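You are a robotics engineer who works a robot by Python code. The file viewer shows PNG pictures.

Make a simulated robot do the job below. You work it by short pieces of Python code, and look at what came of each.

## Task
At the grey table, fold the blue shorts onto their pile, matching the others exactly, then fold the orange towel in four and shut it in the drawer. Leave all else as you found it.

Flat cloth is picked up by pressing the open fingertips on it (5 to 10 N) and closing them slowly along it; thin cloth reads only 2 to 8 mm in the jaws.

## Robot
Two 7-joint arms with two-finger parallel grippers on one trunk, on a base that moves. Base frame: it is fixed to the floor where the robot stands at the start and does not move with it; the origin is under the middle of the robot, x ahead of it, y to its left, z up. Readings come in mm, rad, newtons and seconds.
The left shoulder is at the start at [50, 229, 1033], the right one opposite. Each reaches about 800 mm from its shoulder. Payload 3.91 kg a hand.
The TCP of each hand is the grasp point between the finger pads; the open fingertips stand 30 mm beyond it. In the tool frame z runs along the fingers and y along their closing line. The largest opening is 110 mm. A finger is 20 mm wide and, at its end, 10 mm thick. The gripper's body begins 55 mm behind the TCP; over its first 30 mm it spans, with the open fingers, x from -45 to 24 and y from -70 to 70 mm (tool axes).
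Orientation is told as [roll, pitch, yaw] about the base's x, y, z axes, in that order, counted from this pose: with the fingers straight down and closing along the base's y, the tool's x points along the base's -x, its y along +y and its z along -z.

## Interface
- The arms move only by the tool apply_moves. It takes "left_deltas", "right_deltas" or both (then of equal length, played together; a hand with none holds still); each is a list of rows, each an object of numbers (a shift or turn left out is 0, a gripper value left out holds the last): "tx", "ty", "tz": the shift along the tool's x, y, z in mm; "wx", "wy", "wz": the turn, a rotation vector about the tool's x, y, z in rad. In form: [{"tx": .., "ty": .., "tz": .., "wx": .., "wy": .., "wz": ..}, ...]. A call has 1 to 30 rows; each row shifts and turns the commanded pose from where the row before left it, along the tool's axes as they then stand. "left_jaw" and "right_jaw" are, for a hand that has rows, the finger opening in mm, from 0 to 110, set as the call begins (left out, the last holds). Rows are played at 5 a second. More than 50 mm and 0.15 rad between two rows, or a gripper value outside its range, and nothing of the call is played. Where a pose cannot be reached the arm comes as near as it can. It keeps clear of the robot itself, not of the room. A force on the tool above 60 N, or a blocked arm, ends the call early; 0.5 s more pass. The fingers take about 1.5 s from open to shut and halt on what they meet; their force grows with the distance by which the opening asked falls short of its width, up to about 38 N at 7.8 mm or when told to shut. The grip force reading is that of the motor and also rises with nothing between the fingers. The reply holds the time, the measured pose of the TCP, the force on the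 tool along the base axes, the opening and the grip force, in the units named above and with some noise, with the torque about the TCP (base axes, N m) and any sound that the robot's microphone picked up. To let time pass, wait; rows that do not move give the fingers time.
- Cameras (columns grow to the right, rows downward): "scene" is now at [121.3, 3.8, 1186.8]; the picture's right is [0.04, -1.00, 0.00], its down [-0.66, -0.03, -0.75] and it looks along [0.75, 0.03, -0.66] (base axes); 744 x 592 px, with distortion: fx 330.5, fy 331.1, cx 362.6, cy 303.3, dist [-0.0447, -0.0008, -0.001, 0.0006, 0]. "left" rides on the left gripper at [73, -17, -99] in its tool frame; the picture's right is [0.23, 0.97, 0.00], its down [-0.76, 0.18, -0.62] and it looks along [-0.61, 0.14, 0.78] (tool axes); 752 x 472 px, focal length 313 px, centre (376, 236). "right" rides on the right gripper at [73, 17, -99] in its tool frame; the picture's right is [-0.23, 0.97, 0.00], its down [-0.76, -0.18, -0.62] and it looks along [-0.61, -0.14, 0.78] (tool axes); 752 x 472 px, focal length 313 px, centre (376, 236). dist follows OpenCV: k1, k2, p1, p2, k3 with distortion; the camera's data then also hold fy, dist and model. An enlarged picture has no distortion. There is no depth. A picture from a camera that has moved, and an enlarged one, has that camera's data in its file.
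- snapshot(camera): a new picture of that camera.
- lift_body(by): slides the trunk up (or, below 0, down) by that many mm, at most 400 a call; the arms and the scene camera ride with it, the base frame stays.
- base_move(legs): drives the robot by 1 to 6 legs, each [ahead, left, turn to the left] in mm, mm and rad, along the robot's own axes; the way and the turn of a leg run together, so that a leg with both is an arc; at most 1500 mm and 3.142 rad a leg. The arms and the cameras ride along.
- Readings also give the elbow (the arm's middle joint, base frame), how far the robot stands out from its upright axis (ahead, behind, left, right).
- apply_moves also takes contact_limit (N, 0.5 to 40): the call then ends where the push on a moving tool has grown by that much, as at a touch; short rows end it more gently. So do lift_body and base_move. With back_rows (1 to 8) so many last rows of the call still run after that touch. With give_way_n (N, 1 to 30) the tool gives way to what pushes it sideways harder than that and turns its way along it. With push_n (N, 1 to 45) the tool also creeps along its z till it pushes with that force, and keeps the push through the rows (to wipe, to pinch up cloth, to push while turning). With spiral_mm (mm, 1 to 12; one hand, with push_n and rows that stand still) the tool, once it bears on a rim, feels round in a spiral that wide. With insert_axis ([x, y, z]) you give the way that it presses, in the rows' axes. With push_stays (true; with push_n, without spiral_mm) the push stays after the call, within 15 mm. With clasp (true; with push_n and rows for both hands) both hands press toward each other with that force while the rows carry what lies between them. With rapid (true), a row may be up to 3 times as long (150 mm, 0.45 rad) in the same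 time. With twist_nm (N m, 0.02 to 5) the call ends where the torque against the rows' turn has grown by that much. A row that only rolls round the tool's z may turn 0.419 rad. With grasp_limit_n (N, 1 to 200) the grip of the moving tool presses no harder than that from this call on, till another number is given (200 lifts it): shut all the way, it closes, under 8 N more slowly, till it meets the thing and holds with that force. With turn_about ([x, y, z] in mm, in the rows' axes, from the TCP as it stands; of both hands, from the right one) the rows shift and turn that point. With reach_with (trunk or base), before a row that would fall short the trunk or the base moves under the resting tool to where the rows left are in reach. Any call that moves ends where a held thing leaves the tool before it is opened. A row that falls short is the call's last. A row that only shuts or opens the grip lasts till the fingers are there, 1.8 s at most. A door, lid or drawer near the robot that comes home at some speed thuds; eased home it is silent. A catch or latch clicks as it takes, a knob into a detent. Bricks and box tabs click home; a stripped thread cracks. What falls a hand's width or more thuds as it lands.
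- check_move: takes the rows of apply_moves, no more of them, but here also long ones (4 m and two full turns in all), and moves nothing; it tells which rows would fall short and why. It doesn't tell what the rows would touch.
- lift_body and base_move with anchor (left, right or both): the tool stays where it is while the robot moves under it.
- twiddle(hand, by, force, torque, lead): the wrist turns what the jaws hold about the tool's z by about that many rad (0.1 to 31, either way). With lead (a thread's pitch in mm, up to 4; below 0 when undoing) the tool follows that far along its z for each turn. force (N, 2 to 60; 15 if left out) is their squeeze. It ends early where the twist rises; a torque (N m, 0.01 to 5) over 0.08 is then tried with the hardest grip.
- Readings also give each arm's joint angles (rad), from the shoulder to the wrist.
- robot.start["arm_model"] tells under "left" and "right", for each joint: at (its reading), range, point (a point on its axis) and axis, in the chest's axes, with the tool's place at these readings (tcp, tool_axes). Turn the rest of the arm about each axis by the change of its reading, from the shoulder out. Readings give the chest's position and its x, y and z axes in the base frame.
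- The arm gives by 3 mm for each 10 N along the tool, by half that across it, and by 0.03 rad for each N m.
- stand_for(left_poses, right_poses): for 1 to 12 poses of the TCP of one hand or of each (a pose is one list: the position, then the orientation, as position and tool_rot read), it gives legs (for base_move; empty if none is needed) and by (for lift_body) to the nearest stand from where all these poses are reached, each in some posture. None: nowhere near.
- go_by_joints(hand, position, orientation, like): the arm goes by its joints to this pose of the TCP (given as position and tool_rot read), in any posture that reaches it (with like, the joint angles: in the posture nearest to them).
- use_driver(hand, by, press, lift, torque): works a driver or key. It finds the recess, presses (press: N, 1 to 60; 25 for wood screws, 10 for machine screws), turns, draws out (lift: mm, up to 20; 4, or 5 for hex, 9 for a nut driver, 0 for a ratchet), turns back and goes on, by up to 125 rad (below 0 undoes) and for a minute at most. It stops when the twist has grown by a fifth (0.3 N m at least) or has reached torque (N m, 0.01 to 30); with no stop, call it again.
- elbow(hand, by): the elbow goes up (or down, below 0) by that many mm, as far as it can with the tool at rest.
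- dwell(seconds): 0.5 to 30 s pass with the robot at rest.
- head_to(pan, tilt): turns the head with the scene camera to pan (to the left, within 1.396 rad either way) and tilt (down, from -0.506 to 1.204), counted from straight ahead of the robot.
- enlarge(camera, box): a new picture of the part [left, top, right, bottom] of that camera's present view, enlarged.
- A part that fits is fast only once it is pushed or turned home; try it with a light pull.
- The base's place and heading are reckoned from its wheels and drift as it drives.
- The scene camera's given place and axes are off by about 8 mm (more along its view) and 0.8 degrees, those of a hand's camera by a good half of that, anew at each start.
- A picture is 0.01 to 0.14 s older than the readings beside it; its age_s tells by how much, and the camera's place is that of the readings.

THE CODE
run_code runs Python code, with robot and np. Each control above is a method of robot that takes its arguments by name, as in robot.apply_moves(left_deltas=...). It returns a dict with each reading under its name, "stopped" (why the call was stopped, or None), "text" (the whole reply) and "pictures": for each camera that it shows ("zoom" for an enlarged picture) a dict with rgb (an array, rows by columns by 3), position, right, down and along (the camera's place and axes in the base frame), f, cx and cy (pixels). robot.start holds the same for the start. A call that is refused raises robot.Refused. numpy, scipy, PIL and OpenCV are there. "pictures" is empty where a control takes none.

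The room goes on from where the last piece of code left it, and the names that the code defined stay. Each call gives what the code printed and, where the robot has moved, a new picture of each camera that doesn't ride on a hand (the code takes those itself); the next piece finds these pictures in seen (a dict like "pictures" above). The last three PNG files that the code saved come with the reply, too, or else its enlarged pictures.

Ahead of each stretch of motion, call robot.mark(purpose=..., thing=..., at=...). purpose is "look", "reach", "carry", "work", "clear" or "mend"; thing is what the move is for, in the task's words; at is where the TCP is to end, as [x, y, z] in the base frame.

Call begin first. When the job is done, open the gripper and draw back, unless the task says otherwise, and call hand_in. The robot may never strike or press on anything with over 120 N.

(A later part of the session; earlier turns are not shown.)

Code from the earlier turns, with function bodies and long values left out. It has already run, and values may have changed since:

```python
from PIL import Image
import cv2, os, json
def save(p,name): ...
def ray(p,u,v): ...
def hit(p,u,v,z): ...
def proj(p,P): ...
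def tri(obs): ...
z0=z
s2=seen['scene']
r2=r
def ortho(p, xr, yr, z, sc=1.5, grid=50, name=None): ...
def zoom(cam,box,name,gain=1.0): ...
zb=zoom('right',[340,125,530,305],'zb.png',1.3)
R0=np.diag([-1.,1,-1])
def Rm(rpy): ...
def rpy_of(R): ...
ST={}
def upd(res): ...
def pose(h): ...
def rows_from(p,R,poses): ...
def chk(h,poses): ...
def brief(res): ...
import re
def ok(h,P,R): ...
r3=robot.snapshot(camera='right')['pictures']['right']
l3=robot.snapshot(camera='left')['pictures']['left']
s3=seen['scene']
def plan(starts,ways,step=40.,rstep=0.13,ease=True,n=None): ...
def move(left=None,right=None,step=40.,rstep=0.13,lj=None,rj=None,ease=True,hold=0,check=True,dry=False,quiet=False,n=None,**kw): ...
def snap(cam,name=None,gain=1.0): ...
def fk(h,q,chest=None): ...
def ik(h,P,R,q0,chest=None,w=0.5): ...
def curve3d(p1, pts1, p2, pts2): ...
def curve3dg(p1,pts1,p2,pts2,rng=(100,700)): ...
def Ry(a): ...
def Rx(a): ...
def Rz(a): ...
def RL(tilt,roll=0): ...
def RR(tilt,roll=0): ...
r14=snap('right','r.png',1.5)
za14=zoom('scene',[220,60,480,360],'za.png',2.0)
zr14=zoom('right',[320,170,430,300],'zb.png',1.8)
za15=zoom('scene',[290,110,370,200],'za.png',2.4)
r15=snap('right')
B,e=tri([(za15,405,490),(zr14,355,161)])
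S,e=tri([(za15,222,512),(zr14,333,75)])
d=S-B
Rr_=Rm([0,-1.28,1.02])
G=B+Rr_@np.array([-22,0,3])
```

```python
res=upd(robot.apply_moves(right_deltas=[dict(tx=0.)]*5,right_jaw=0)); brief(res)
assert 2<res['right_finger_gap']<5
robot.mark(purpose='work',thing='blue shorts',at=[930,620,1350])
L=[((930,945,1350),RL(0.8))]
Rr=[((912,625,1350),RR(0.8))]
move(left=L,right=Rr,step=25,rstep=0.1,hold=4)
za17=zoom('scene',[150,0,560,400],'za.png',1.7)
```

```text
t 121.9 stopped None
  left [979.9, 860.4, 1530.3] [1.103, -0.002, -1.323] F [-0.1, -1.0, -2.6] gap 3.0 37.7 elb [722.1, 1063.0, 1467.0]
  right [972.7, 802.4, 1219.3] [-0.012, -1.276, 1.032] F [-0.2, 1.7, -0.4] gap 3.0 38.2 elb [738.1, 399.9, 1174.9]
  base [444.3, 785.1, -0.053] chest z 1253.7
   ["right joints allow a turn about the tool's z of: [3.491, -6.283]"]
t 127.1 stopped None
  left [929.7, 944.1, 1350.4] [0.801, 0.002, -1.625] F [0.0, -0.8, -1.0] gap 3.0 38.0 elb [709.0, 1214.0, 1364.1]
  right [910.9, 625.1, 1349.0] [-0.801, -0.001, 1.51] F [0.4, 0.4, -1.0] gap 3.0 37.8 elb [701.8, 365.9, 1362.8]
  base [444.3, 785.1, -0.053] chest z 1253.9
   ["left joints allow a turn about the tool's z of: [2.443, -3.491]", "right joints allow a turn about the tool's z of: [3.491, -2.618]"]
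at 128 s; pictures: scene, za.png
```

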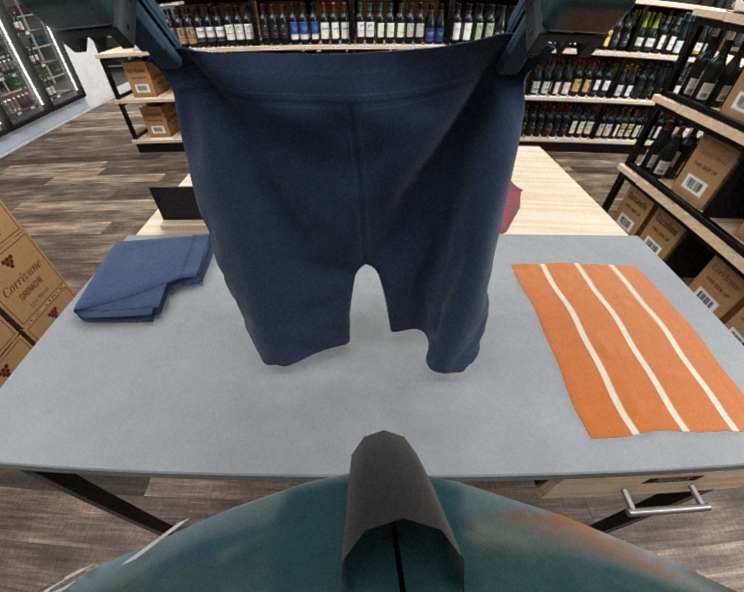

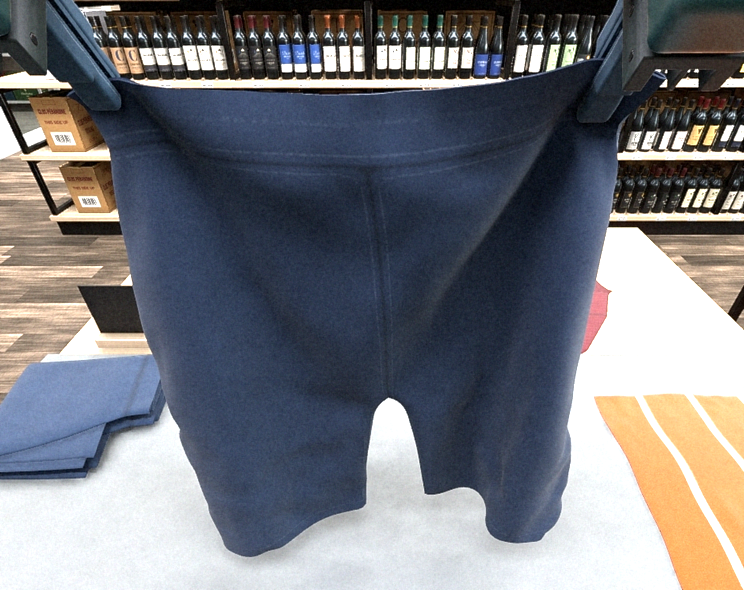

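```python
s17=seen['scene']
print('towel NL r2-r3',tri([(r2,203,179),(r3,141,15)]))
print('towel NL s2-s3',tri([(s2,568,343),(s3,591,437)]))
print('towel NL s0-s3',tri([(z0,388,343),(s3,591,437),(s2,568,343),(r2,203,179),(r3,141,15)]))
print('towel FL s0-s3',tri([(z0,490,232),(s3,512,264),(r3,291,288)]))
print('heap corner',tri([(zb,579,318),(r3,569,108),(l3,211,97)]))
for z in (815,830):
    print(z,[hit(s17,u,v,z) for u,v in ((20,465),(300,471),(470,474),(700,468))],hit(s17,360,235,z))
l17=snap('left','l.png',1.5)
r17=snap('right','r.png',1.5)
```

```text
towel NL r2-r3 (array([770.2 , 369.22, 811.  ]), [[0.5, -0.2], [-0.7, 0.1]])
towel NL s2-s3 (array([765.51, 361.37, 824.11]), [[0.7, -0.1], [-0.9, 0.1]])
towel NL s0-s3 (array([768.23, 366.01, 819.07]), [[-0.1, 0.9], [-5.4, -0.0], [-2.8, 0.3], [-4.1, 1.6], [-8.3, -0.5]])
towel FL s0-s3 (array([1250.21,  330.57,  820.87]), [[0.1, -0.5], [-1.4, 0.8], [-1.5, 0.9]])
heap corner (array([1016.93,  860.55,  826.59]), [[2.9, -4.2], [-0.4, -3.8], [-2.3, 6.2]])
815 [array([ 760.94, 1372.82,  815.  ]), array([742.94, 873.83, 815.  ]), array([723.24, 590.74, 815.  ]), array([697.9 , 182.19, 815.  ])] [1424.47  742.85  815.  ]
830 [array([ 755.74, 1357.59,  830.  ]), array([738.21, 871.38, 830.  ]), array([719.01, 595.54, 830.  ]), array([694.32, 197.45, 830.  ])] [1402.28  743.75  830.  ]
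at 132 s; pictures: l.png, r.png
```

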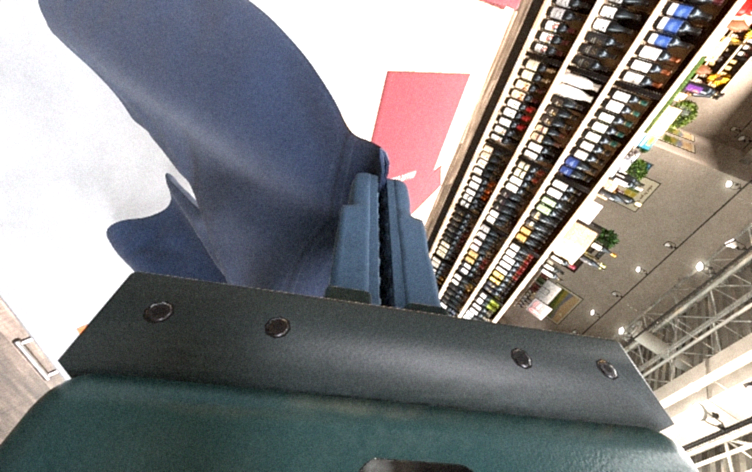

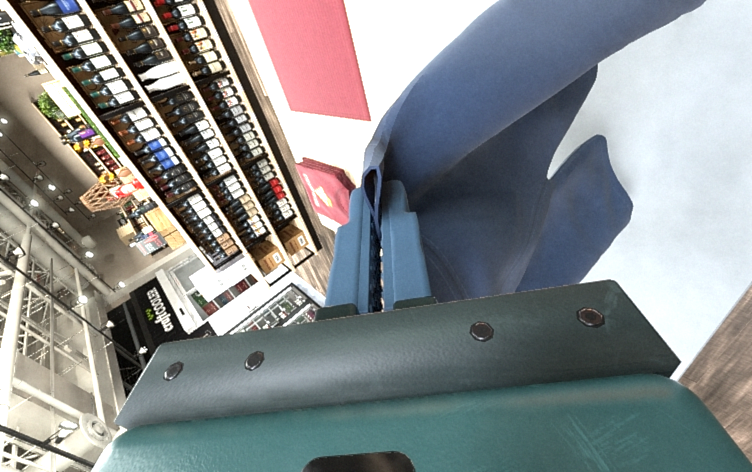

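```python
TH=-0.053; O=np.array([736.,790.,0.]); ZT=820.
def T(u,v,z): return O+Rz(TH)@np.array([u,v,z],float)
def Ti(P): return Rz(TH).T@(np.array(P,float)-O)
print(Ti(pose('left')[0]),Ti(pose('right')[0]),Ti([444.3,785.1,0]))
robot.mark(purpose='work',thing='blue shorts',at=[float(x) for x in T(130,-20,905)])
res=upd(robot.base_move(legs=[[-170,0,0]])); brief(res)
c=-15; hw=166
way=[(-95,1290,0.7),(-115,1120,0.45),(-100,980,0.3),(-20,915,0.25),(130,905,0.25)]
L=[(T(u,c+hw,z),RL(t)) for u,z,t in way]; Rr=[(T(u,c-hw,z),RR(t)) for u,z,t in way]
move(left=L,right=Rr,step=32,dry=True)
```

```text
[ 185.26  164.14 1350.4 ] [ 183.39 -155.4  1349.  ] [-291.03  -20.35    0.  ]
t 134.9 stopped None
  left [757.7, 953.0, 1350.8] [0.801, 0.002, -1.625] F [-0.2, -0.9, -1.0] gap 3.0 38.1 elb [538.1, 1223.0, 1364.0]
  right [739.2, 633.9, 1349.1] [-0.801, -0.001, 1.51] F [0.6, 0.2, -0.7] gap 3.0 36.9 elb [531.0, 375.1, 1363.0]
  base [274.0, 793.8, -0.053] chest z 1254.0
24 rows: every row is in reach
at 136 s; pictures: scene
```

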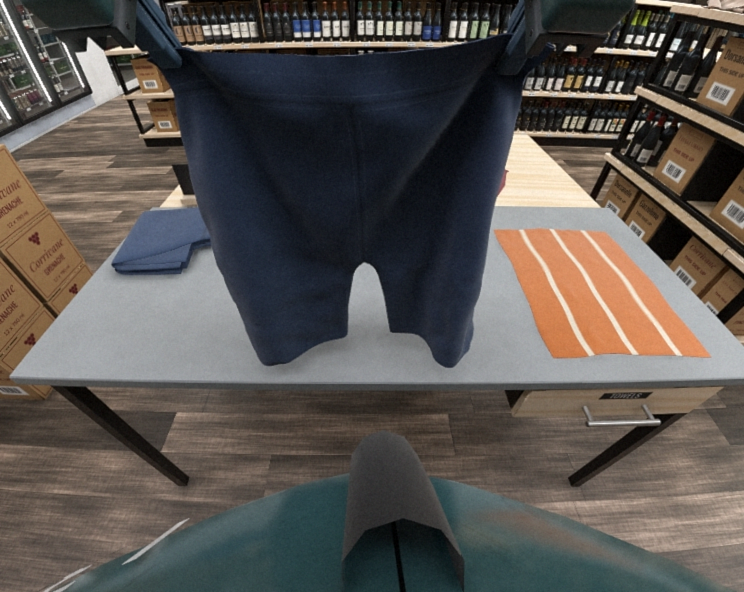

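```python
way=[(-100,1330,0.75),(-120,1130,0.45),(-100,980,0.3),(-20,915,0.25),(130,905,0.25)]
L=[(T(u,c+hw,z),RL(t)) for u,z,t in way]; Rr=[(T(u,c-hw,z),RR(t)) for u,z,t in way]
move(left=L,right=Rr,step=30,hold=1)
```

```text
t 145.6 stopped None
  left [873.4, 934.1, 905.2] [0.25, 0.0, -1.623] F [-1.0, -1.2, -0.8] gap 3.0 38.0 elb [614.1, 1126.0, 1185.0]
  right [855.6, 603.5, 904.6] [-0.251, -0.003, 1.517] F [-1.2, 0.8, -0.4] gap 3.0 38.1 elb [581.1, 434.0, 1185.0]
  base [273.5, 793.9, -0.053] chest z 1254.9
   ["left joints allow a turn about the tool's z of: [2.269, -3.84]", "right joints allow a turn about the tool's z of: [3.84, -2.269]"]
at 146 s; pictures: scene
```

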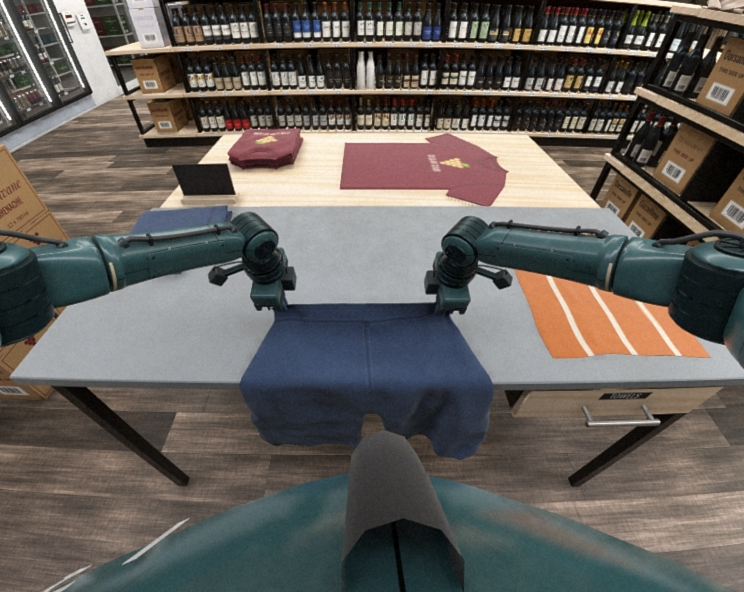

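```python
robot.mark(purpose='work',thing='blue shorts',at=[float(x) for x in T(450,-15,865)])
res=upd(robot.base_move(legs=[[222,0,0]])); brief(res)
print(Ti(pose('left')[0]),Ti(pose('right')[0]),Ti(list(res['robot x, y, heading'][:2])+[0]))
for t in (0.2,0.3,0.4):
    way=[(440,872,t)]
    L=[(T(u,c+hw,z),RL(t)) for u,z,t in way]; Rr=[(T(u,c-hw,z),RR(t)) for u,z,t in way]
    move(left=L,right=Rr,step=20,dry=True)
```

```text
t 148.9 stopped None
  left [1097.6, 924.3, 905.2] [0.25, 0.0, -1.623] F [-0.2, -1.0, -0.5] gap 3.0 37.6 elb [837.2, 1115.9, 1185.2]
  right [1079.6, 593.3, 903.9] [-0.253, -0.003, 1.515] F [0.3, 0.9, -0.3] gap 3.0 38.1 elb [804.9, 423.9, 1184.0]
  base [492.6, 782.4, -0.052] chest z 1254.8
[353.98 153.27 905.2 ] [ 353.54 -178.22  903.9 ] [-242.66  -20.48    0.  ]
7 rows: left hand would fall short: row 6, 7 (row 6: the arm is stretched; short by 10.0 mm and 0.0 rad; the last pose is in reach with the trunk moved by -100.0 mm; with reach_with the robot looks for a place from which the rows are in reach)
right hand would fall short: row 6, 7 (row 6: the arm is stretched; short by 11.0 mm and 0.0 rad; the last pose is in reach with the trunk moved by -100.0 mm; with reach_with the robot looks for a place from which the rows are in reach)
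7 rows: every row is in reach
7 rows: every row is in reach
at 151 s; pictures: scene
```

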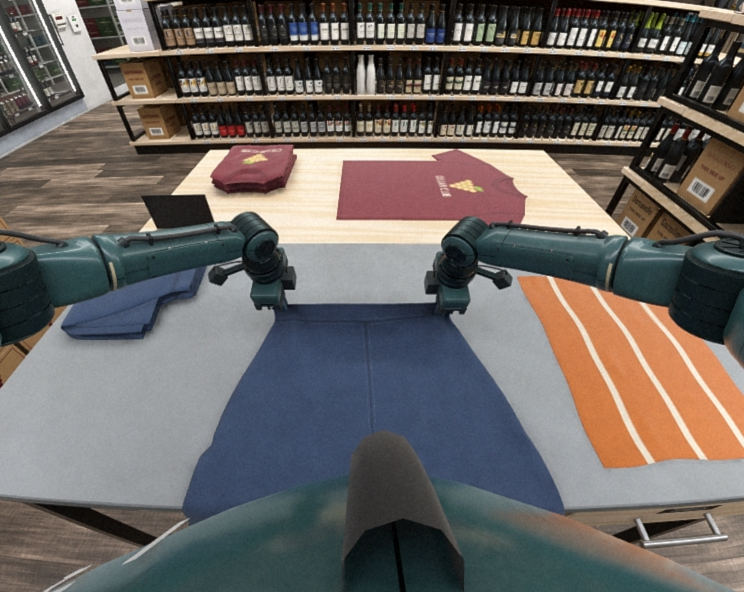

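```python
way=[(445,870,0.33)]
L=[(T(u,c+hw,z),RL(t)) for u,z,t in way]; Rr=[(T(u,c-hw,z),RR(t)) for u,z,t in way]
move(left=L,right=Rr,step=18,hold=1)
s18=snap('scene')
l18=snap('left','l.png',1.4)
def orthoT(p,ur,vr,z,sc=1.5,grid=50,name=None,gain=1.0,marks=None):
    H=int((ur[1]-ur[0])*sc);W=int((vr[1]-vr[0])*sc)
    U=ur[1]-np.arange(H)/sc;V=vr[1]-np.arange(W)/sc
    VV,UU=np.meshgrid(V,U)
    P=np.stack([UU.ravel(),VV.ravel(),np.full(UU.size,z)],-1)@Rz(TH).T+O
    uv=proj(p,P).astype(np.float32)
    dep=(P-np.array(p['position']))@np.array(p['along']); uv[dep<5]=-10
    im=cv2.remap(np.ascontiguousarray(p['rgb']),uv[:,0].reshape(H,W),uv[:,1].reshape(H,W),cv2.INTER_CUBIC)
    im=np.clip(im.astype(float)*gain,0,255).astype(np.uint8)
    if grid:
        ov=im.copy()
        us=range(int(np.ceil(ur[0]/grid))*grid,int(ur[1])+1,grid); vs=range(int(np.ceil(vr[0]/grid))*grid,int(vr[1])+1,grid)
        for x in us: v=int((ur[1]-x)*sc);cv2.line(ov,(0,v),(W,v),(255,255,0),1)
        for y in vs: u=int((vr[1]-y)*sc);cv2.line(ov,(u,0),(u,H),(255,255,0),1)
        im=cv2.addWeighted(ov,0.25,im,0.75,0)
        for x in us: v=int((ur[1]-x)*sc);cv2.putText(im,str(x),(2,v-2),0,0.4,(255,0,0),1)
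        for y in vs: u=int((vr[1]-y)*sc);cv2.putText(im,str(y),(u+2,12),0,0.4,(255,0,0),1)
    for m in marks or []:
        cv2.drawMarker(im,(int((vr[1]-m[1])*sc),int((ur[1]-m[0])*sc)),(255,0,0),cv2.MARKER_CROSS,10,1)
    if name: Image.fromarray(im).save(name)
    return im
orthoT(s18,(-100,700),(-480,720),ZT+5,sc=1.0,name='o0.png',gain=1.3)
```

```text
NOT MOVED right hand would fall short: row 7 (row 7: the arm is stretched; short by 4.0 mm and 0.0 rad; the last pose is in reach with the trunk moved by -50.0 mm; with reach_with the robot looks for a place from which the rows are in reach)
Traceback (most recent call last):
  File "code47", line 4, in <module>
    move(left=L,right=Rr,step=18,hold=1)
    ~~~~^^^^^^^^^^^^^^^^^^^^^^^^^^^^^^^^
  File "code14", line 44, in move
    print('NOT MOVED',c['text']); raise RuntimeError('reach')
                                  ^^^^^^^^^^^^^^^^^^^^^^^^^^^
RuntimeError: reach
at 151 s; pictures: scene
```

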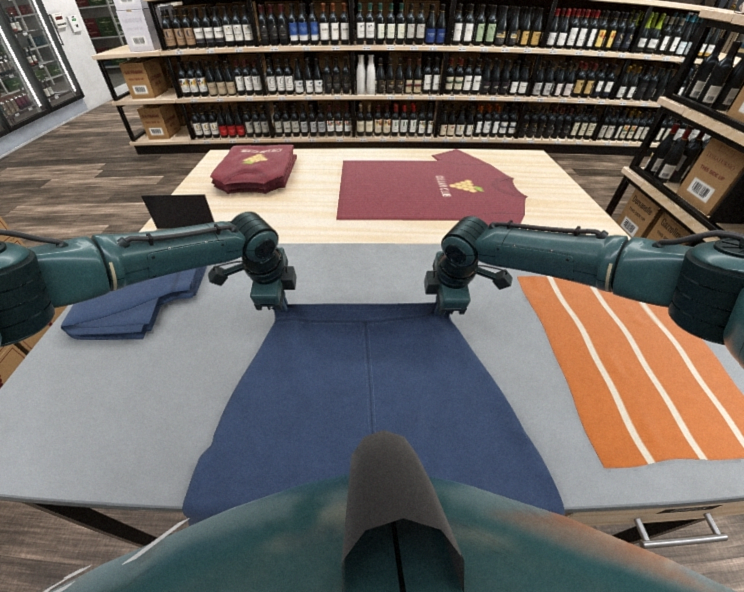

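```python
way=[(440,870,0.36)]
L=[(T(u,c+hw,z),RL(t)) for u,z,t in way]; Rr=[(T(u,c-hw,z),RR(t)) for u,z,t in way]
move(left=L,right=Rr,step=18,hold=1)
s18=snap('scene')
l18=snap('left','l.png',1.4)
def orthoT(p,ur,vr,z,sc=1.5,grid=50,name=None,gain=1.0,marks=None):
    H=int((ur[1]-ur[0])*sc);W=int((vr[1]-vr[0])*sc)
    U=ur[1]-np.arange(H)/sc;V=vr[1]-np.arange(W)/sc
    VV,UU=np.meshgrid(V,U)
    P=np.stack([UU.ravel(),VV.ravel(),np.full(UU.size,z)],-1)@Rz(TH).T+O
    uv=proj(p,P).astype(np.float32)
    dep=(P-np.array(p['position']))@np.array(p['along']); uv[dep<5]=-10
    im=cv2.remap(np.ascontiguousarray(p['rgb']),uv[:,0].reshape(H,W),uv[:,1].reshape(H,W),cv2.INTER_CUBIC)
    im=np.clip(im.astype(float)*gain,0,255).astype(np.uint8)
    if grid:
        ov=im.copy()
        us=range(int(np.ceil(ur[0]/grid))*grid,int(ur[1])+1,grid); vs=range(int(np.ceil(vr[0]/grid))*grid,int(vr[1])+1,grid)
        for x in us: v=int((ur[1]-x)*sc);cv2.line(ov,(0,v),(W,v),(255,255,0),1)
        for y in vs: u=int((vr[1]-y)*sc);cv2.line(ov,(u,0),(u,H),(255,255,0),1)
        im=cv2.addWeighted(ov,0.25,im,0.75,0)
        for x in us: v=int((ur[1]-x)*sc);cv2.putText(im,str(x),(2,v-2),0,0.4,(255,0,0),1)
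        for y in vs: u=int((vr[1]-y)*sc);cv2.putText(im,str(y),(u+2,12),0,0.4,(255,0,0),1)
    for m in marks or []:
        cv2.drawMarker(im,(int((vr[1]-m[1])*sc),int((ur[1]-m[0])*sc)),(255,0,0),cv2.MARKER_CROSS,10,1)
    if name: Image.fromarray(im).save(name)
    return im
orthoT(s18,(-100,700),(-480,720),ZT+5,sc=1.0,name='o0.png',gain=1.3)
```

```text
t 152.4 stopped None
  left [1183.6, 916.8, 870.8] [0.357, 0.002, -1.629] F [-0.5, -1.0, -0.2] gap 3.0 37.8 elb [847.1, 1007.0, 1150.0]
  right [1166.0, 586.1, 870.6] [-0.359, -0.003, 1.519] F [-0.3, 1.0, 0.2] gap 3.0 38.5 elb [822.8, 529.1, 1149.9]
  base [493.1, 782.3, -0.052] chest z 1254.8
   ["left joints allow a turn about the tool's z of: [1.745, -4.189]", "right joints allow a turn about the tool's z of: [4.189, -1.745]"]
at 153 s; pictures: scene, l.png, o0.png
```

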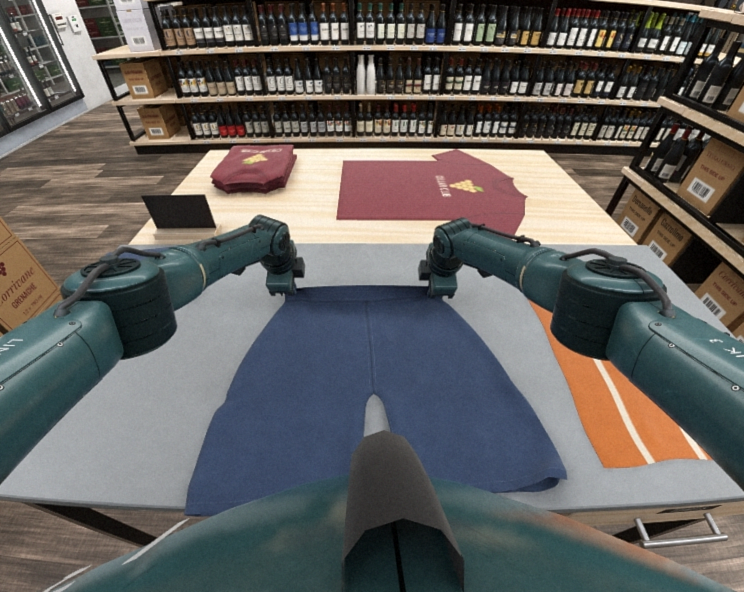

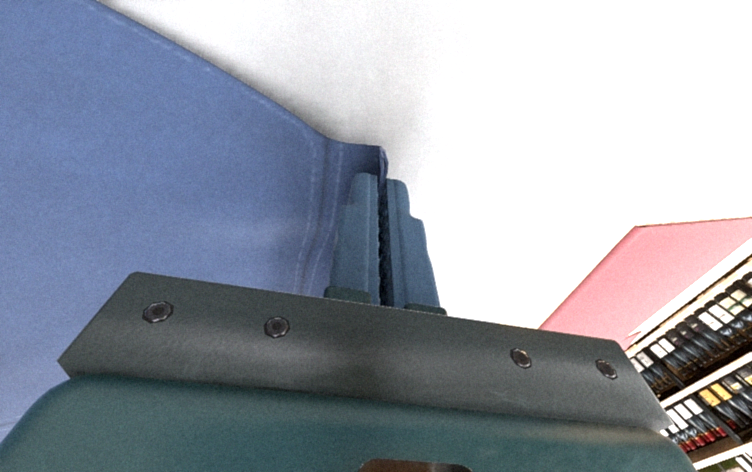

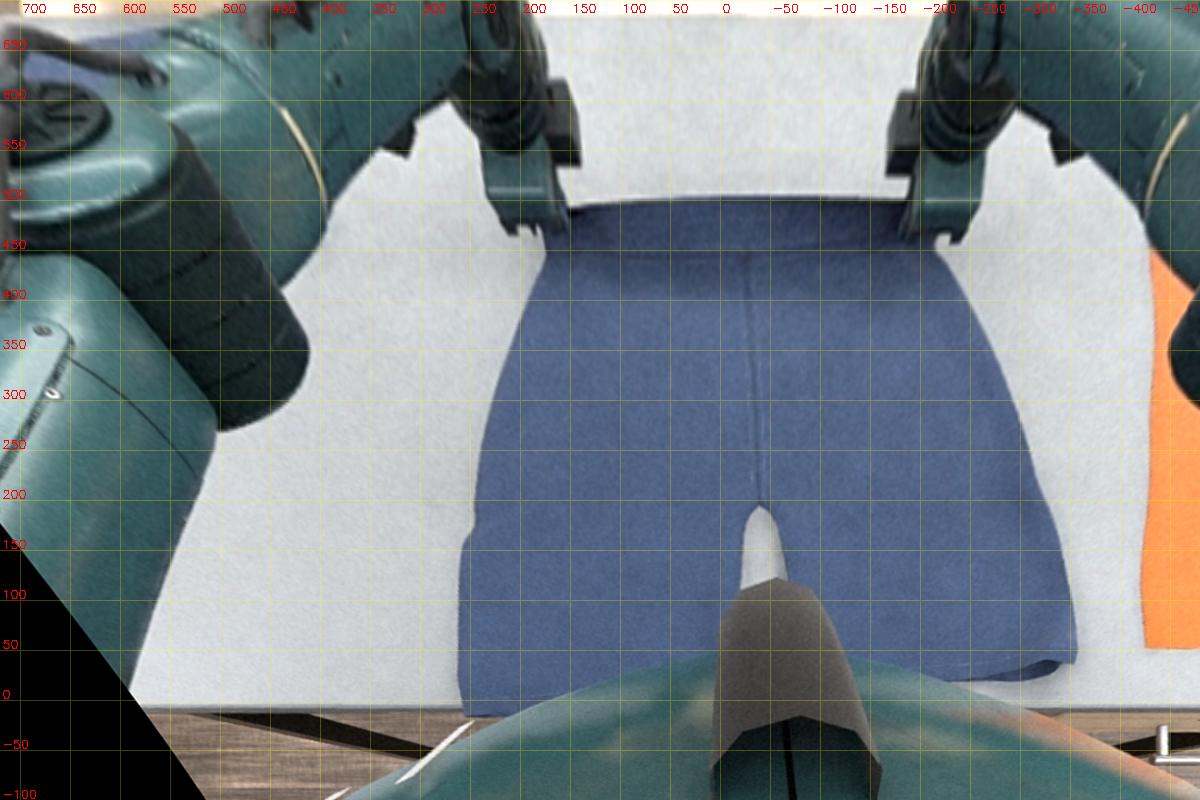

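```python
def basepose(): b=ST['robot x, y, heading']; return np.array([b[0],b[1],0.]),b[2]
def standT(u,v,psi): return T(u,v,0),TH+psi
def emul(stand,P,R):
    b,h=basepose(); M=Rz(h-stand[1])
    return b+M@(np.array(P)-stand[0]),M@R
def RT(yaw=0,tilt=0,roll=0):
    # yaw about the tool's own axis, tilt: fingers forward, roll: fingers to the left; all in table axes
    return Rz(TH)@Rx(roll)@Ry(-tilt)@Rz(yaw)@R0
def chk2(Ls,Rs):
    a={}
    if Ls: a['left_deltas']=rows_from(*pose('left'),Ls)
    if Rs: a['right_deltas']=rows_from(*pose('right'),Rs)
    return robot.check_move(**a)['text']
S0=standT(-250,215,0.12); S1=standT(-285,-285,0.45)
Ls=[(T(250,100,990),RT(-2.3,0)),emul(S0,T(45,235,960),RT(-np.pi-0.05,0)),emul(S0,T(45,235,850),RT(-np.pi-0.05,0)),emul(S0,T(48,170,1020),RT(-np.pi-0.05,0,0.1)),
    emul(S1,T(60,-260,1020),RT(-np.pi+0.28,0,0.2)),emul(S1,T(62,-310,865),RT(-np.pi+0.28,0,0.45))]
Rs=[(T(430,-180,950),RT(0.8,0.45)),emul(S0,T(425,150,960),RT(-0.2,0.42)),emul(S0,T(425,150,850),RT(-0.2,0.42)),emul(S0,T(427,120,930),RT(-0.2,0.42,0.1)),
    emul(S1,T(435,-150,930),RT(0.3,0.3,0.3)),emul(S1,T(437,-180,865),RT(0.3,0.3,0.6))]
print(chk2(Ls,Rs))
b,h=basepose()
for (pl,_),(pr,_) in zip(Ls,Rs): print(Rz(-h)@(pl-b),Rz(-h)@(pr-b))
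```

```text
left hand would fall short: row 6 (row 6: joint 2 at its end (1 is at the shoulder); short by 71.0 mm and 0.122 rad; no clear posture reaches the last pose from here; it does with the base -71.0 mm ahead and -71.0 to the left; it does with the tool turned by [-0.419, -0.244, -0.192] rad about the base axes; with reach_with the robot looks for a place from which the rows are in reach)
[492.27 120.06 990.  ] [ 671.99 -160.12  950.  ]
[295.27 -15.46 960.  ] [ 662.36 -145.34  960.  ]
[295.27 -15.46 850.  ] [ 662.36 -145.34  850.  ]
[ 290.47  -80.35 1020.  ] [ 660.76 -175.36  930.  ]
[ 321.53 -127.55 1020.  ] [ 707.04 -191.61  930.  ]
[ 301.58 -173.44  865.  ] [ 695.79 -219.5   865.  ]
at 153 s; pictures: scene
```

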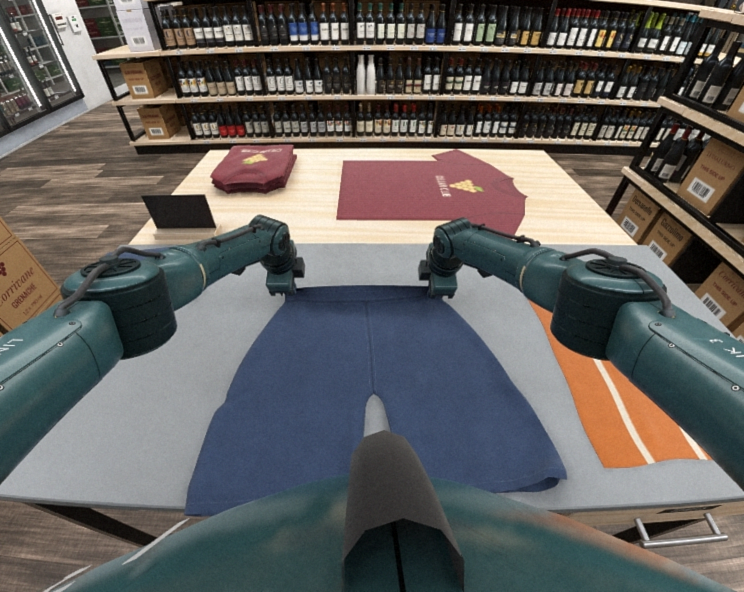

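```python
for S1p,rl,rr,tl in [((-275,-350,0.45),0.3,0.5,0.35),((-270,-380,0.42),0.4,0.5,0.35),((-270,-370,0.5),0.4,0.5,0.35),((-260,-380,0.35),0.4,0.6,0.35)]:
    S1=standT(*S1p)
    Ls2=Ls[:4]+[emul(S1,T(60,-260,1020),RT(-np.pi+0.28,0,0.2)),emul(S1,T(62,-310,865),RT(-np.pi+0.28,0,rl))]
    Rs2=Rs[:4]+[emul(S1,T(435,-150,930),RT(0.3,tl,0.3)),emul(S1,T(437,-180,865),RT(0.3,tl,rr))]
    print(S1p,chk2(Ls2,Rs2)[:330])
    for (pl,_),(pr,_) in list(zip(Ls2,Rs2))[3:]: print('   ',Rz(-h)@(pl-b),Rz(-h)@(pr-b))
```

```text
(-275, -350, 0.45) left hand would fall short: row 6 (row 6: the arm would meet the other arm; short by 118.0 mm and 0.07 rad; another posture of the arm reaches the last pose; with reach_with the robot looks for a place from which the rows are in reach)
right hand would fall short: row 5, 6 (row 5: the arm is stretched; short by 10.0 mm and 0.017
    [ 290.47  -80.35 1020.  ] [ 660.76 -175.36  930.  ]
    [ 340.8   -64.67 1020.  ] [ 726.31 -128.74  930.  ]
    [ 320.85 -110.57  865.  ] [ 715.06 -156.62  865.  ]
(-270, -380, 0.42) right hand would fall short: row 5, 6 (row 5: the arm is stretched; short by 39.0 mm and 0.052 rad; the last pose is in reach with the trunk moved by -100.0 mm; with reach_with the robot looks for a place from which the rows are in reach)
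    [ 290.47  -80.35 1020.  ] [ 660.76 -175.36  930.  ]
    [ 350.25  -24.99 1020.  ] [737.51 -77.46 930.  ]
    [331.69 -71.46 865.  ] [ 727.11 -105.67  865.  ]
(-270, -370, 0.5) right hand would fall short: row 5 (row 5: the arm is stretched; short by 5.0 mm and 0.0 rad; another posture of the arm reaches the last pose; with reach_with the robot looks for a place from which the rows are in reach)
    [ 290.47  -80.35 1020.  ] [ 660.76 -175.36  930.  ]
    [ 342.34  -61.68 1020.  ] [ 724.17 -144.93  930.  ]
    [ 320.12 -106.51  865.  ] [ 711.54 -172.21  865.  ]
(-260, -380, 0.35) right hand would fall short: row 5, 6 (row 5: the arm is stretched; short by 59.0 mm and 0.07 rad; the last pose is in reach with the trunk moved by -100.0 mm; with reach_with the robot looks for a place from which the rows are in reach)
    [ 290.47  -80.35 1020.  ] [ 660.76 -175.36  930.  ]
    [ 341.75    3.   1020.  ] [731.73 -22.26 930.  ]
    [326.48 -44.66 865.  ] [723.32 -51.13 865.  ]
at 153 s; pictures: scene
```

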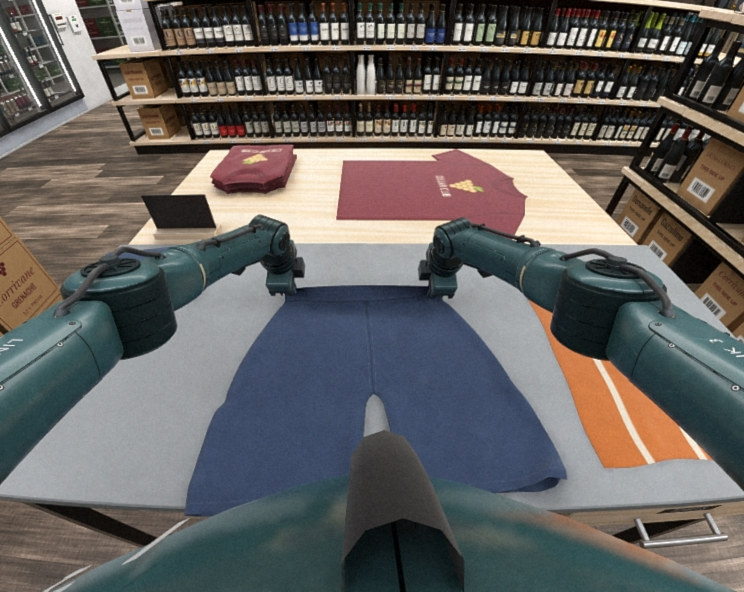

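```python
b,h=basepose()
def rel(x,y,z): return b+Rz(h)@np.array([x,y,z],float)
for z in (830,740):
  for az in (0,-0.35,-0.7,-1.05):
    out=[]
    for r_ in (270,245,220,195,170,145):
        Rp=Rz(h+az)@Rm([0,0.75,0])
        P0=rel(330*np.cos(az),330*np.sin(az),z+60); P1=rel(r_*np.cos(az),r_*np.sin(az),z)
        t=chk2(None,[(rel(450,-200,950),Rz(h)@R0),(P0,Rp),(P1,Rp)])
        m=re.search(r'row (\d): ([^;]*); short by ([\d.]+)',t)
        out.append((r_,'ok' if 'every' in t else (m.group(1),m.group(2)[-12:],m.group(3))))
    print(z,az,out)
```

```text
830 0 [(270, 'ok'), (245, 'ok'), (220, 'ok'), (195, 'ok'), (170, 'ok'), (145, 'ok')]
830 -0.35 [(270, 'ok'), (245, 'ok'), (220, 'ok'), (195, 'ok'), (170, 'ok'), (145, ('3', "robot's body", '3.0'))]
830 -0.7 [(270, 'ok'), (245, 'ok'), (220, 'ok'), (195, 'ok'), (170, ('3', "robot's body", '9.0')), (145, ('3', "robot's body", '36.0'))]
830 -1.05 [(270, 'ok'), (245, 'ok'), (220, ('3', "robot's body", '5.0')), (195, ('3', "robot's body", '32.0')), (170, ('3', "robot's body", '57.0')), (145, ('3', "robot's body", '84.0'))]
740 0 [(270, 'ok'), (245, 'ok'), (220, 'ok'), (195, 'ok'), (170, ('3', "robot's body", '24.0')), (145, ('3', "robot's body", '50.0'))]
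740 -0.35 [(270, 'ok'), (245, 'ok'), (220, 'ok'), (195, ('3', "robot's body", '14.0')), (170, ('3', "robot's body", '40.0')), (145, ('3', "robot's body", '65.0'))]
740 -0.7 [(270, 'ok'), (245, ('3', "robot's body", '9.0')), (220, ('3', "robot's body", '38.0')), (195, ('3', "robot's body", '63.0')), (170, ('3', "robot's body", '88.0')), (145, ('3', "robot's body", '114.0'))]
740 -1.05 [(270, 'ok'), (245, ('3', "robot's body", '25.0')), (220, ('3', "robot's body", '51.0')), (195, ('3', "robot's body", '77.0')), (170, ('3', "robot's body", '101.0')), (145, ('3', "robot's body", '126.0'))]
at 153 s; pictures: scene
```

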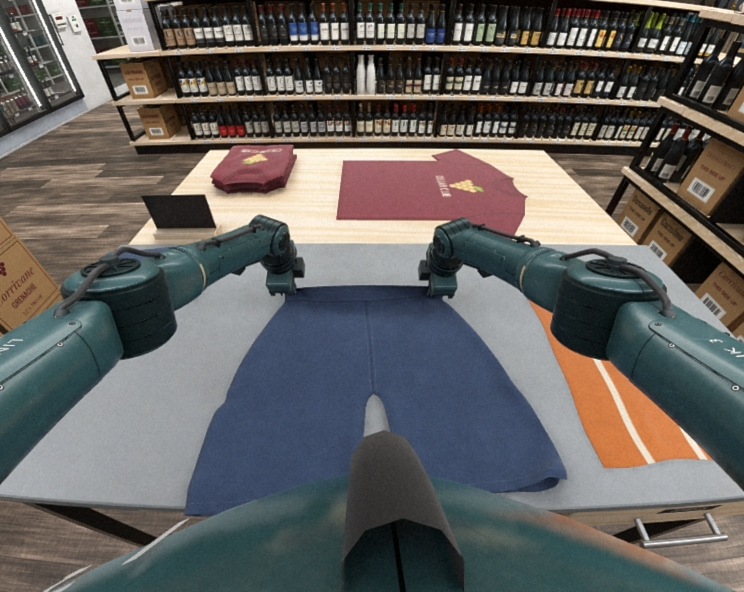

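```python
HL,e=tri([(s2,600,409),(s3,626,513),(z0,436,451),(r2,158,106)]); print(Ti(HL),e)
HR,e=tri([(s2,673,412),(s3,712,508),(z0,553,458),(r2,69,121)]); print(Ti(HR),e)
for S1p,rl,rr,tl in [((-285,-345,0.5),0.15,0.5,0.4),((-285,-345,0.45),0.25,0.5,0.42),((-280,-340,0.4),0.25,0.6,0.42)]:
    S1=standT(*S1p)
    Ls2=Ls[:4]+[emul(S1,T(80,-255,1020),RT(-np.pi+0.28,0,0.1)),emul(S1,T(85,-305,865),RT(-np.pi+0.28,0,rl))]
    Rs2=Rs[:4]+[emul(S1,T(415,-160,930),RT(0.3,tl,0.3)),emul(S1,T(417,-190,865),RT(0.3,tl,rr))]
    print(S1p,chk2(Ls2,Rs2)[:330])
    for (pl,_),(pr,_) in list(zip(Ls2,Rs2))[3:]: print('   ',Rz(-h)@(pl-b),Rz(-h)@(pr-b))
```

```text
[ -46.83 -505.57  711.04] [[-3.6, 0.5], [-3.0, -0.9], [0.7, -0.8], [-7.7, -0.5]]
[ -50.92 -674.96  714.82] [[-3.1, 0.3], [-4.8, 0.1], [0.8, -0.5], [-9.2, 0.7]]
(-285, -345, 0.5) every row is in reach
    [ 290.47  -80.35 1020.  ] [ 660.76 -175.36  930.  ]
    [ 363.47  -96.01 1020.  ] [ 703.   -173.25  930.  ]
    [ 343.88 -142.28  865.  ] [ 690.37 -200.53  865.  ]
(-285, -345, 0.45) every row is in reach
    [ 290.47  -80.35 1020.  ] [ 660.76 -175.36  930.  ]
    [ 367.81  -77.72 1020.  ] [ 710.78 -137.89  930.  ]
    [ 350.56 -124.92  865.  ] [ 699.53 -165.78  865.  ]
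(-280, -340, 0.4) every row is in reach
    [ 290.47  -80.35 1020.  ] [ 660.76 -175.36  930.  ]
    [ 364.68  -61.9  1020.  ] [ 710.23 -104.85  930.  ]
    [ 349.82 -109.9   865.  ] [ 700.39 -133.27  865.  ]
at 153 s; pictures: scene
```

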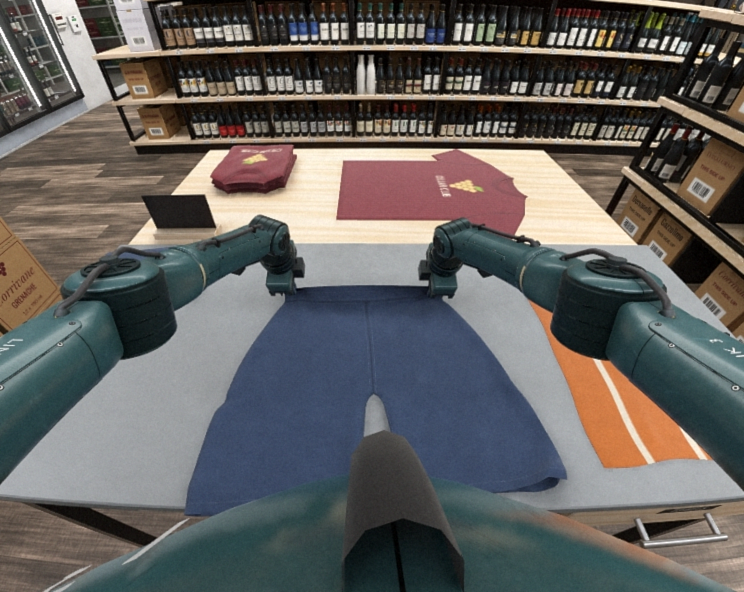

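```python
robot.mark(purpose='clear',thing='blue shorts',at=[float(x) for x in T(440,-15,960)])
res=upd(robot.apply_moves(left_deltas=[dict(tx=0.)]*3,right_deltas=[dict(tx=0.)]*3,left_jaw=44,right_jaw=44))
L=[(T(442,c+hw,915),RL(0.42)),(T(425,c+hw,965),RT(-1.75,0.3))]
Rr=[(T(442,c-hw,915),RR(0.42)),(T(428,c-hw,965),RT(1.35,0.4))]
move(left=L,right=Rr,step=25,hold=1)
s19=snap('scene')
orthoT(s19,(-100,700),(-480,420),ZT+5,sc=1.2,name='o0.png',gain=1.3)
l19=snap('left','l.png',1.3); r19=snap('right','r.png',1.3)
```

```text
t 155.8 stopped None
  left [1168.0, 918.5, 965.4] [0.3, 0.05, -1.801] F [0.1, -0.2, -0.3] gap 44.0 0.1 elb [856.0, 1070.0, 1205.1]
  right [1153.4, 586.9, 964.7] [-0.392, -0.082, 1.312] F [0.2, -0.2, 0.3] gap 44.4 0.0 elb [821.1, 451.9, 1203.8]
  base [493.1, 782.3, -0.052] chest z 1254.0
   ["left joints allow a turn about the tool's z of: [1.745, -4.189]", "right joints allow a turn about the tool's z of: [3.665, -2.269]"]
at 156 s; pictures: scene, o0.png, l.png, r.png
```

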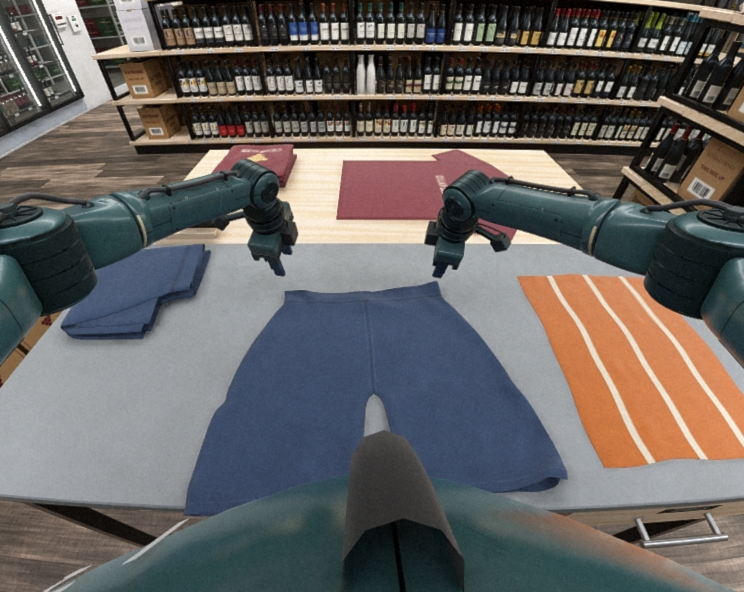

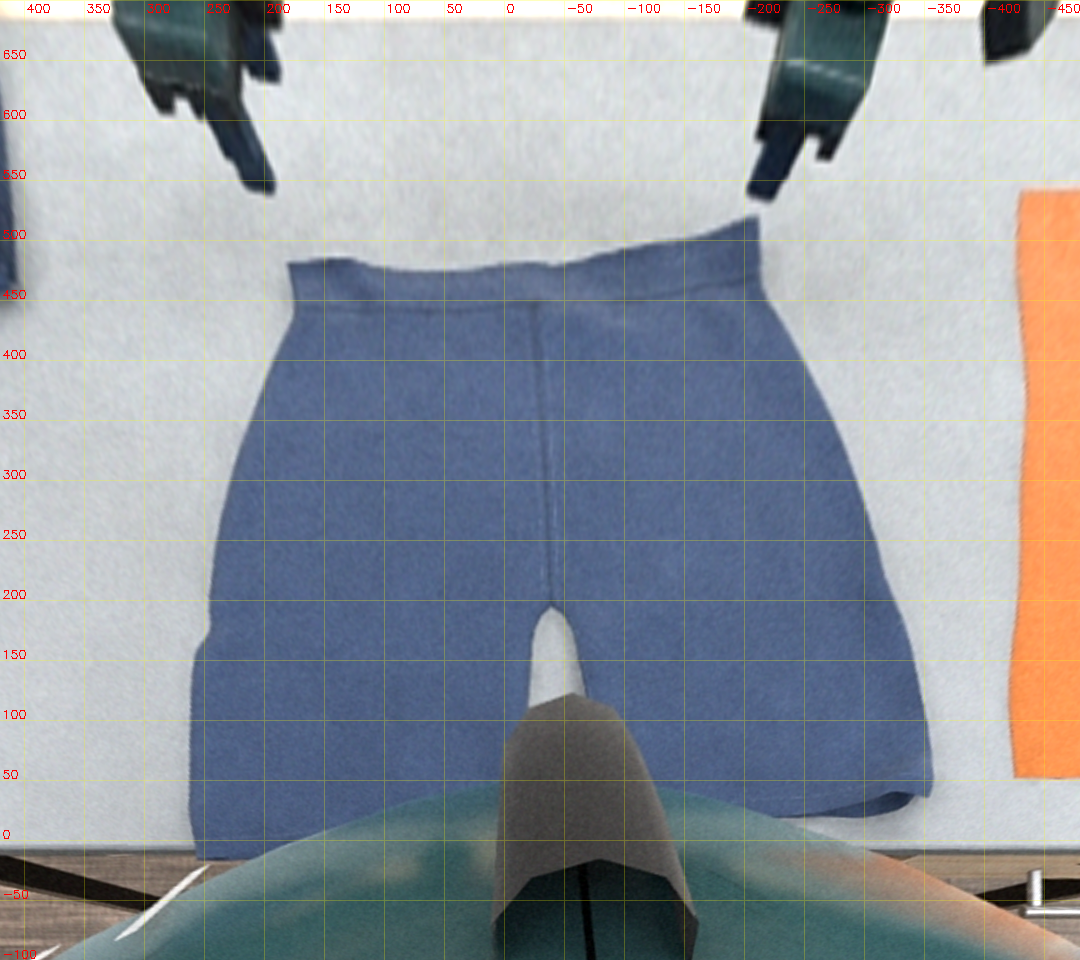

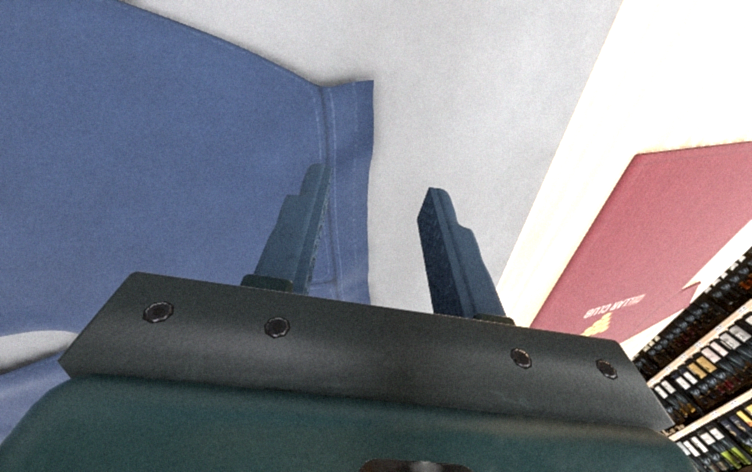

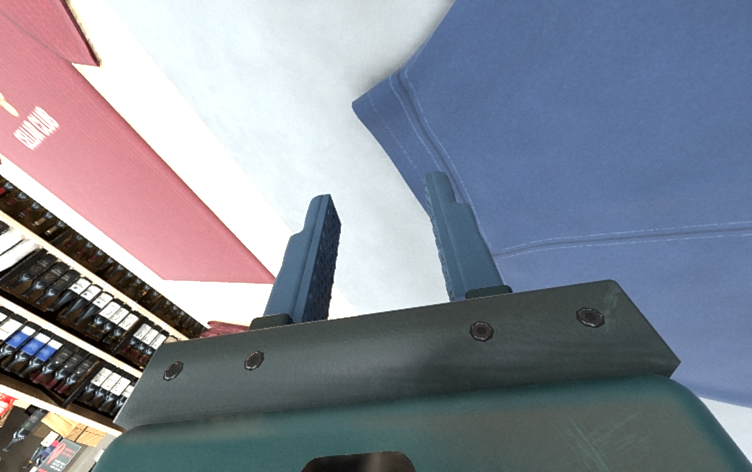

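```python
def leg_to(stand):
    b,h=basepose(); d=(Rz(-h)@(stand[0]-b))[:2]; th=stand[1]-h
    if abs(th)>1e-4:
        V=np.array([[np.sin(th),-(1-np.cos(th))],[1-np.cos(th),np.sin(th)]])/th
        d=np.linalg.solve(V,d)
    return [float(d[0]),float(d[1]),float(th)]
print('waist L',tri([(s19,285,291),(l19,373,80)]),'waist R',tri([(s19,438,282),(r19,352,103)]))
S0=standT(-255,215,0.12)
robot.mark(purpose='reach',thing='left edge of the blue shorts',at=[float(x) for x in T(65,233,930)])
RLp=RT(-np.pi,0); RRp=RT(-0.25,0.40)
L=[emul(S0,T(65,233,935),RLp)]; Rr=[emul(S0,T(400,163,935),RRp)]
move(left=L,right=Rr,step=40,lj=40,rj=40)
res=upd(robot.base_move(legs=[leg_to(S0)])); brief(res)
print(Ti(pose('left')[0]),Ti(pose('right')[0]),Ti(basepose()[0]))
l20=snap('left'); r20=snap('right'); s20=snap('scene')
a=orthoT(l20,(-80,250),(50,380),ZT+4,sc=2,gain=1.3,marks=[(65,233)])
b_=orthoT(r20,(250,580),(0,330),ZT+4,sc=2,gain=1.3,marks=[(415,160)])
Image.fromarray(np.hstack([a,b_])).save('o0.png')
```

```text
waist L (array([1207.24,  939.94,  839.94]), [[-0.5, 0.5], [1.5, 2.2]]) waist R (array([1205.76,  562.5 ,  857.66]), [[-0.4, -0.7], [1.4, -2.7]])
t 159.1 stopped None
  left [811.1, 743.5, 933.6] [-0.005, 0.0, 2.972] F [0.1, 0.0, 0.0] gap 40.3 0.0 elb [860.2, 1028.2, 1202.0]
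  right [1129.6, 618.3, 934.3] [0.103, -0.382, -0.438] F [0.4, 0.0, 0.7] gap 40.3 0.1 elb [815.9, 461.9, 1170.0]
  base [493.1, 782.3, -0.052] chest z 1255.3
   ["left joints allow a turn about the tool's z of: [1.396, -4.887]", "right joints allow a turn about the tool's z of: [1.92, -4.189]"]
t 161.8 stopped None
  left [813.2, 1014.3, 934.1] [-0.005, 0.0, 3.091] F [0.0, -0.2, -0.1] gap 40.3 0.0 elb [829.0, 1304.2, 1203.0]
  right [1143.3, 927.5, 934.8] [0.103, -0.384, -0.32] F [0.0, 0.0, 0.5] gap 40.3 0.1 elb [850.1, 735.9, 1169.9]
  base [496.7, 1019.2, 0.06] chest z 1255.3
[ 65.21 228.07 934.1 ] [399.44 158.88 934.8 ] [-251.11  216.2     0.  ]
at 162 s; pictures: scene, o0.png
```

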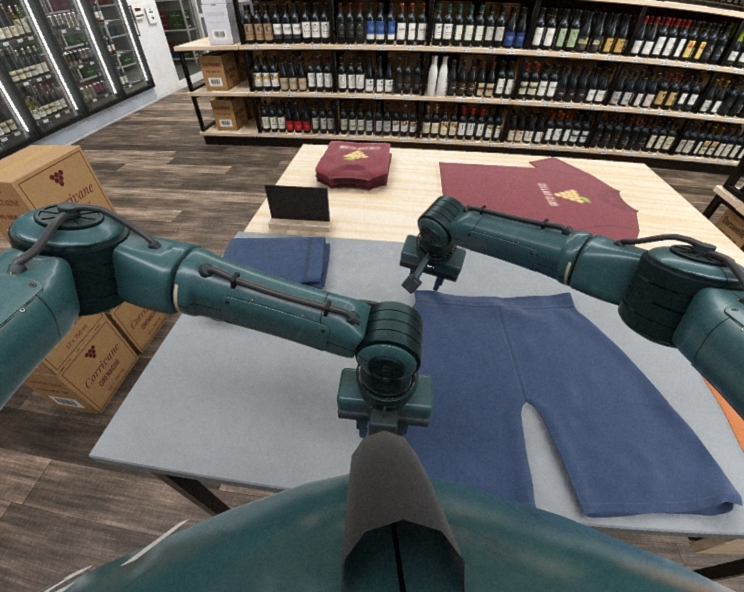

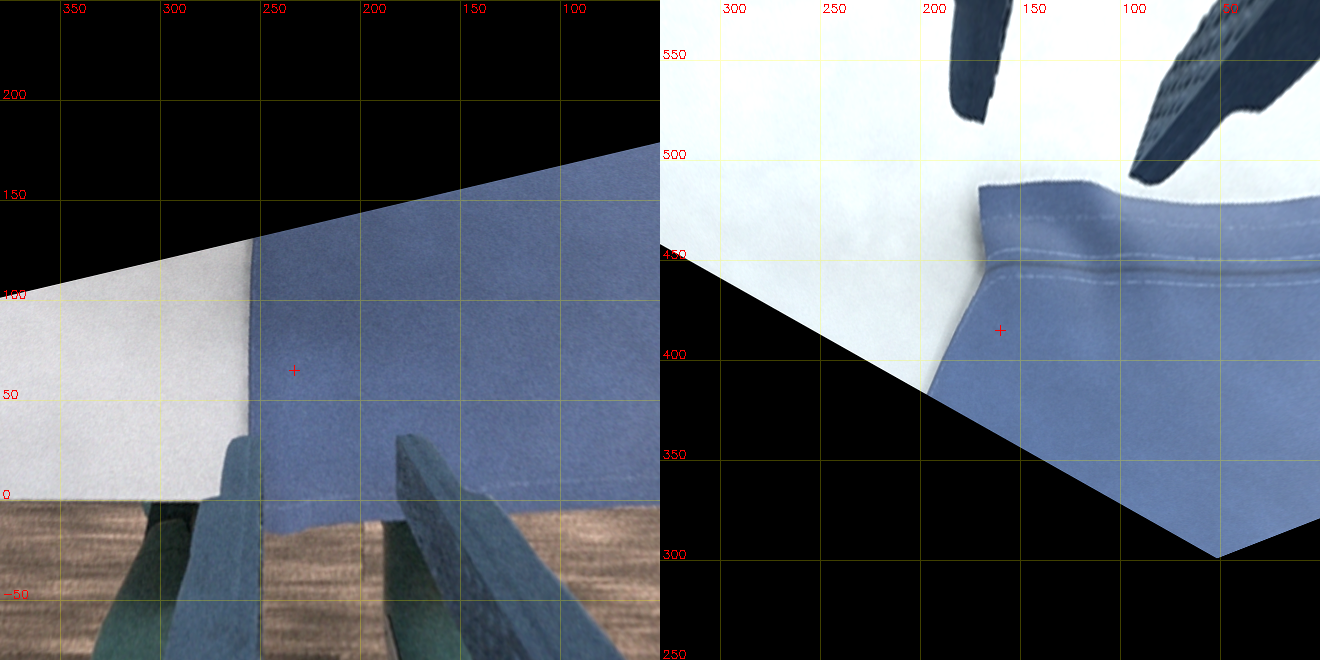

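```python
def RV(yaw=0,tilt=0,roll=0): return Rz(TH+yaw)@Rx(roll)@Ry(-tilt)@R0
RLp=RV(-np.pi,0); RRp=RV(-0.33,0.32)
PL=T(65,226,852); PR=T(412,154,854)
move(left=[(PL-RLp[:,2]*18,RLp)],right=[(PR-RRp[:,2]*18,RRp)],step=20)
res=upd(robot.apply_moves(left_deltas=[dict(tx=0.)]*10,right_deltas=[dict(tx=0.)]*10,push_n=7)); brief(res)
print(Ti(pose('left')[0]),Ti(pose('right')[0]))
l21=snap('left','l.png',1.3); r21=snap('right','r.png',1.3)
```

```text
t 164.0 stopped None
  left [812.7, 1012.7, 869.9] [-0.003, 0.0, 3.09] F [0.0, 0.0, -0.2] gap 40.3 0.0 elb [821.1, 1293.2, 1165.0]
  right [1151.5, 924.6, 870.8] [0.003, -0.319, -0.386] F [0.3, 0.0, 0.5] gap 40.3 0.1 elb [845.9, 807.0, 1143.9]
  base [496.7, 1019.5, 0.06] chest z 1255.3
   ["left joints allow a turn about the tool's z of: [1.571, -5.236]", "right joints allow a turn about the tool's z of: [1.92, -4.014]"]
t 166.2 stopped None
  left [812.3, 1012.7, 850.0] [0.0, 0.002, 3.089] F [-0.2, 2.0, 9.1] gap 40.0 0.0 elb [818.1, 1291.0, 1154.0]
  right [1157.1, 922.5, 853.8] [0.0, -0.321, -0.386] F [-1.8, -0.6, 6.1] gap 40.3 0.0 elb [840.0, 841.9, 1138.9]
  base [496.7, 1019.5, 0.06] chest z 1255.4
   ["left joints allow a turn about the tool's z of: [1.571, -5.236]", "right joints allow a turn about the tool's z of: [2.094, -3.84]"]
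[ 64.4  226.43 850.  ] [413.49 154.62 853.8 ]
at 166 s; pictures: scene, l.png, r.png
```

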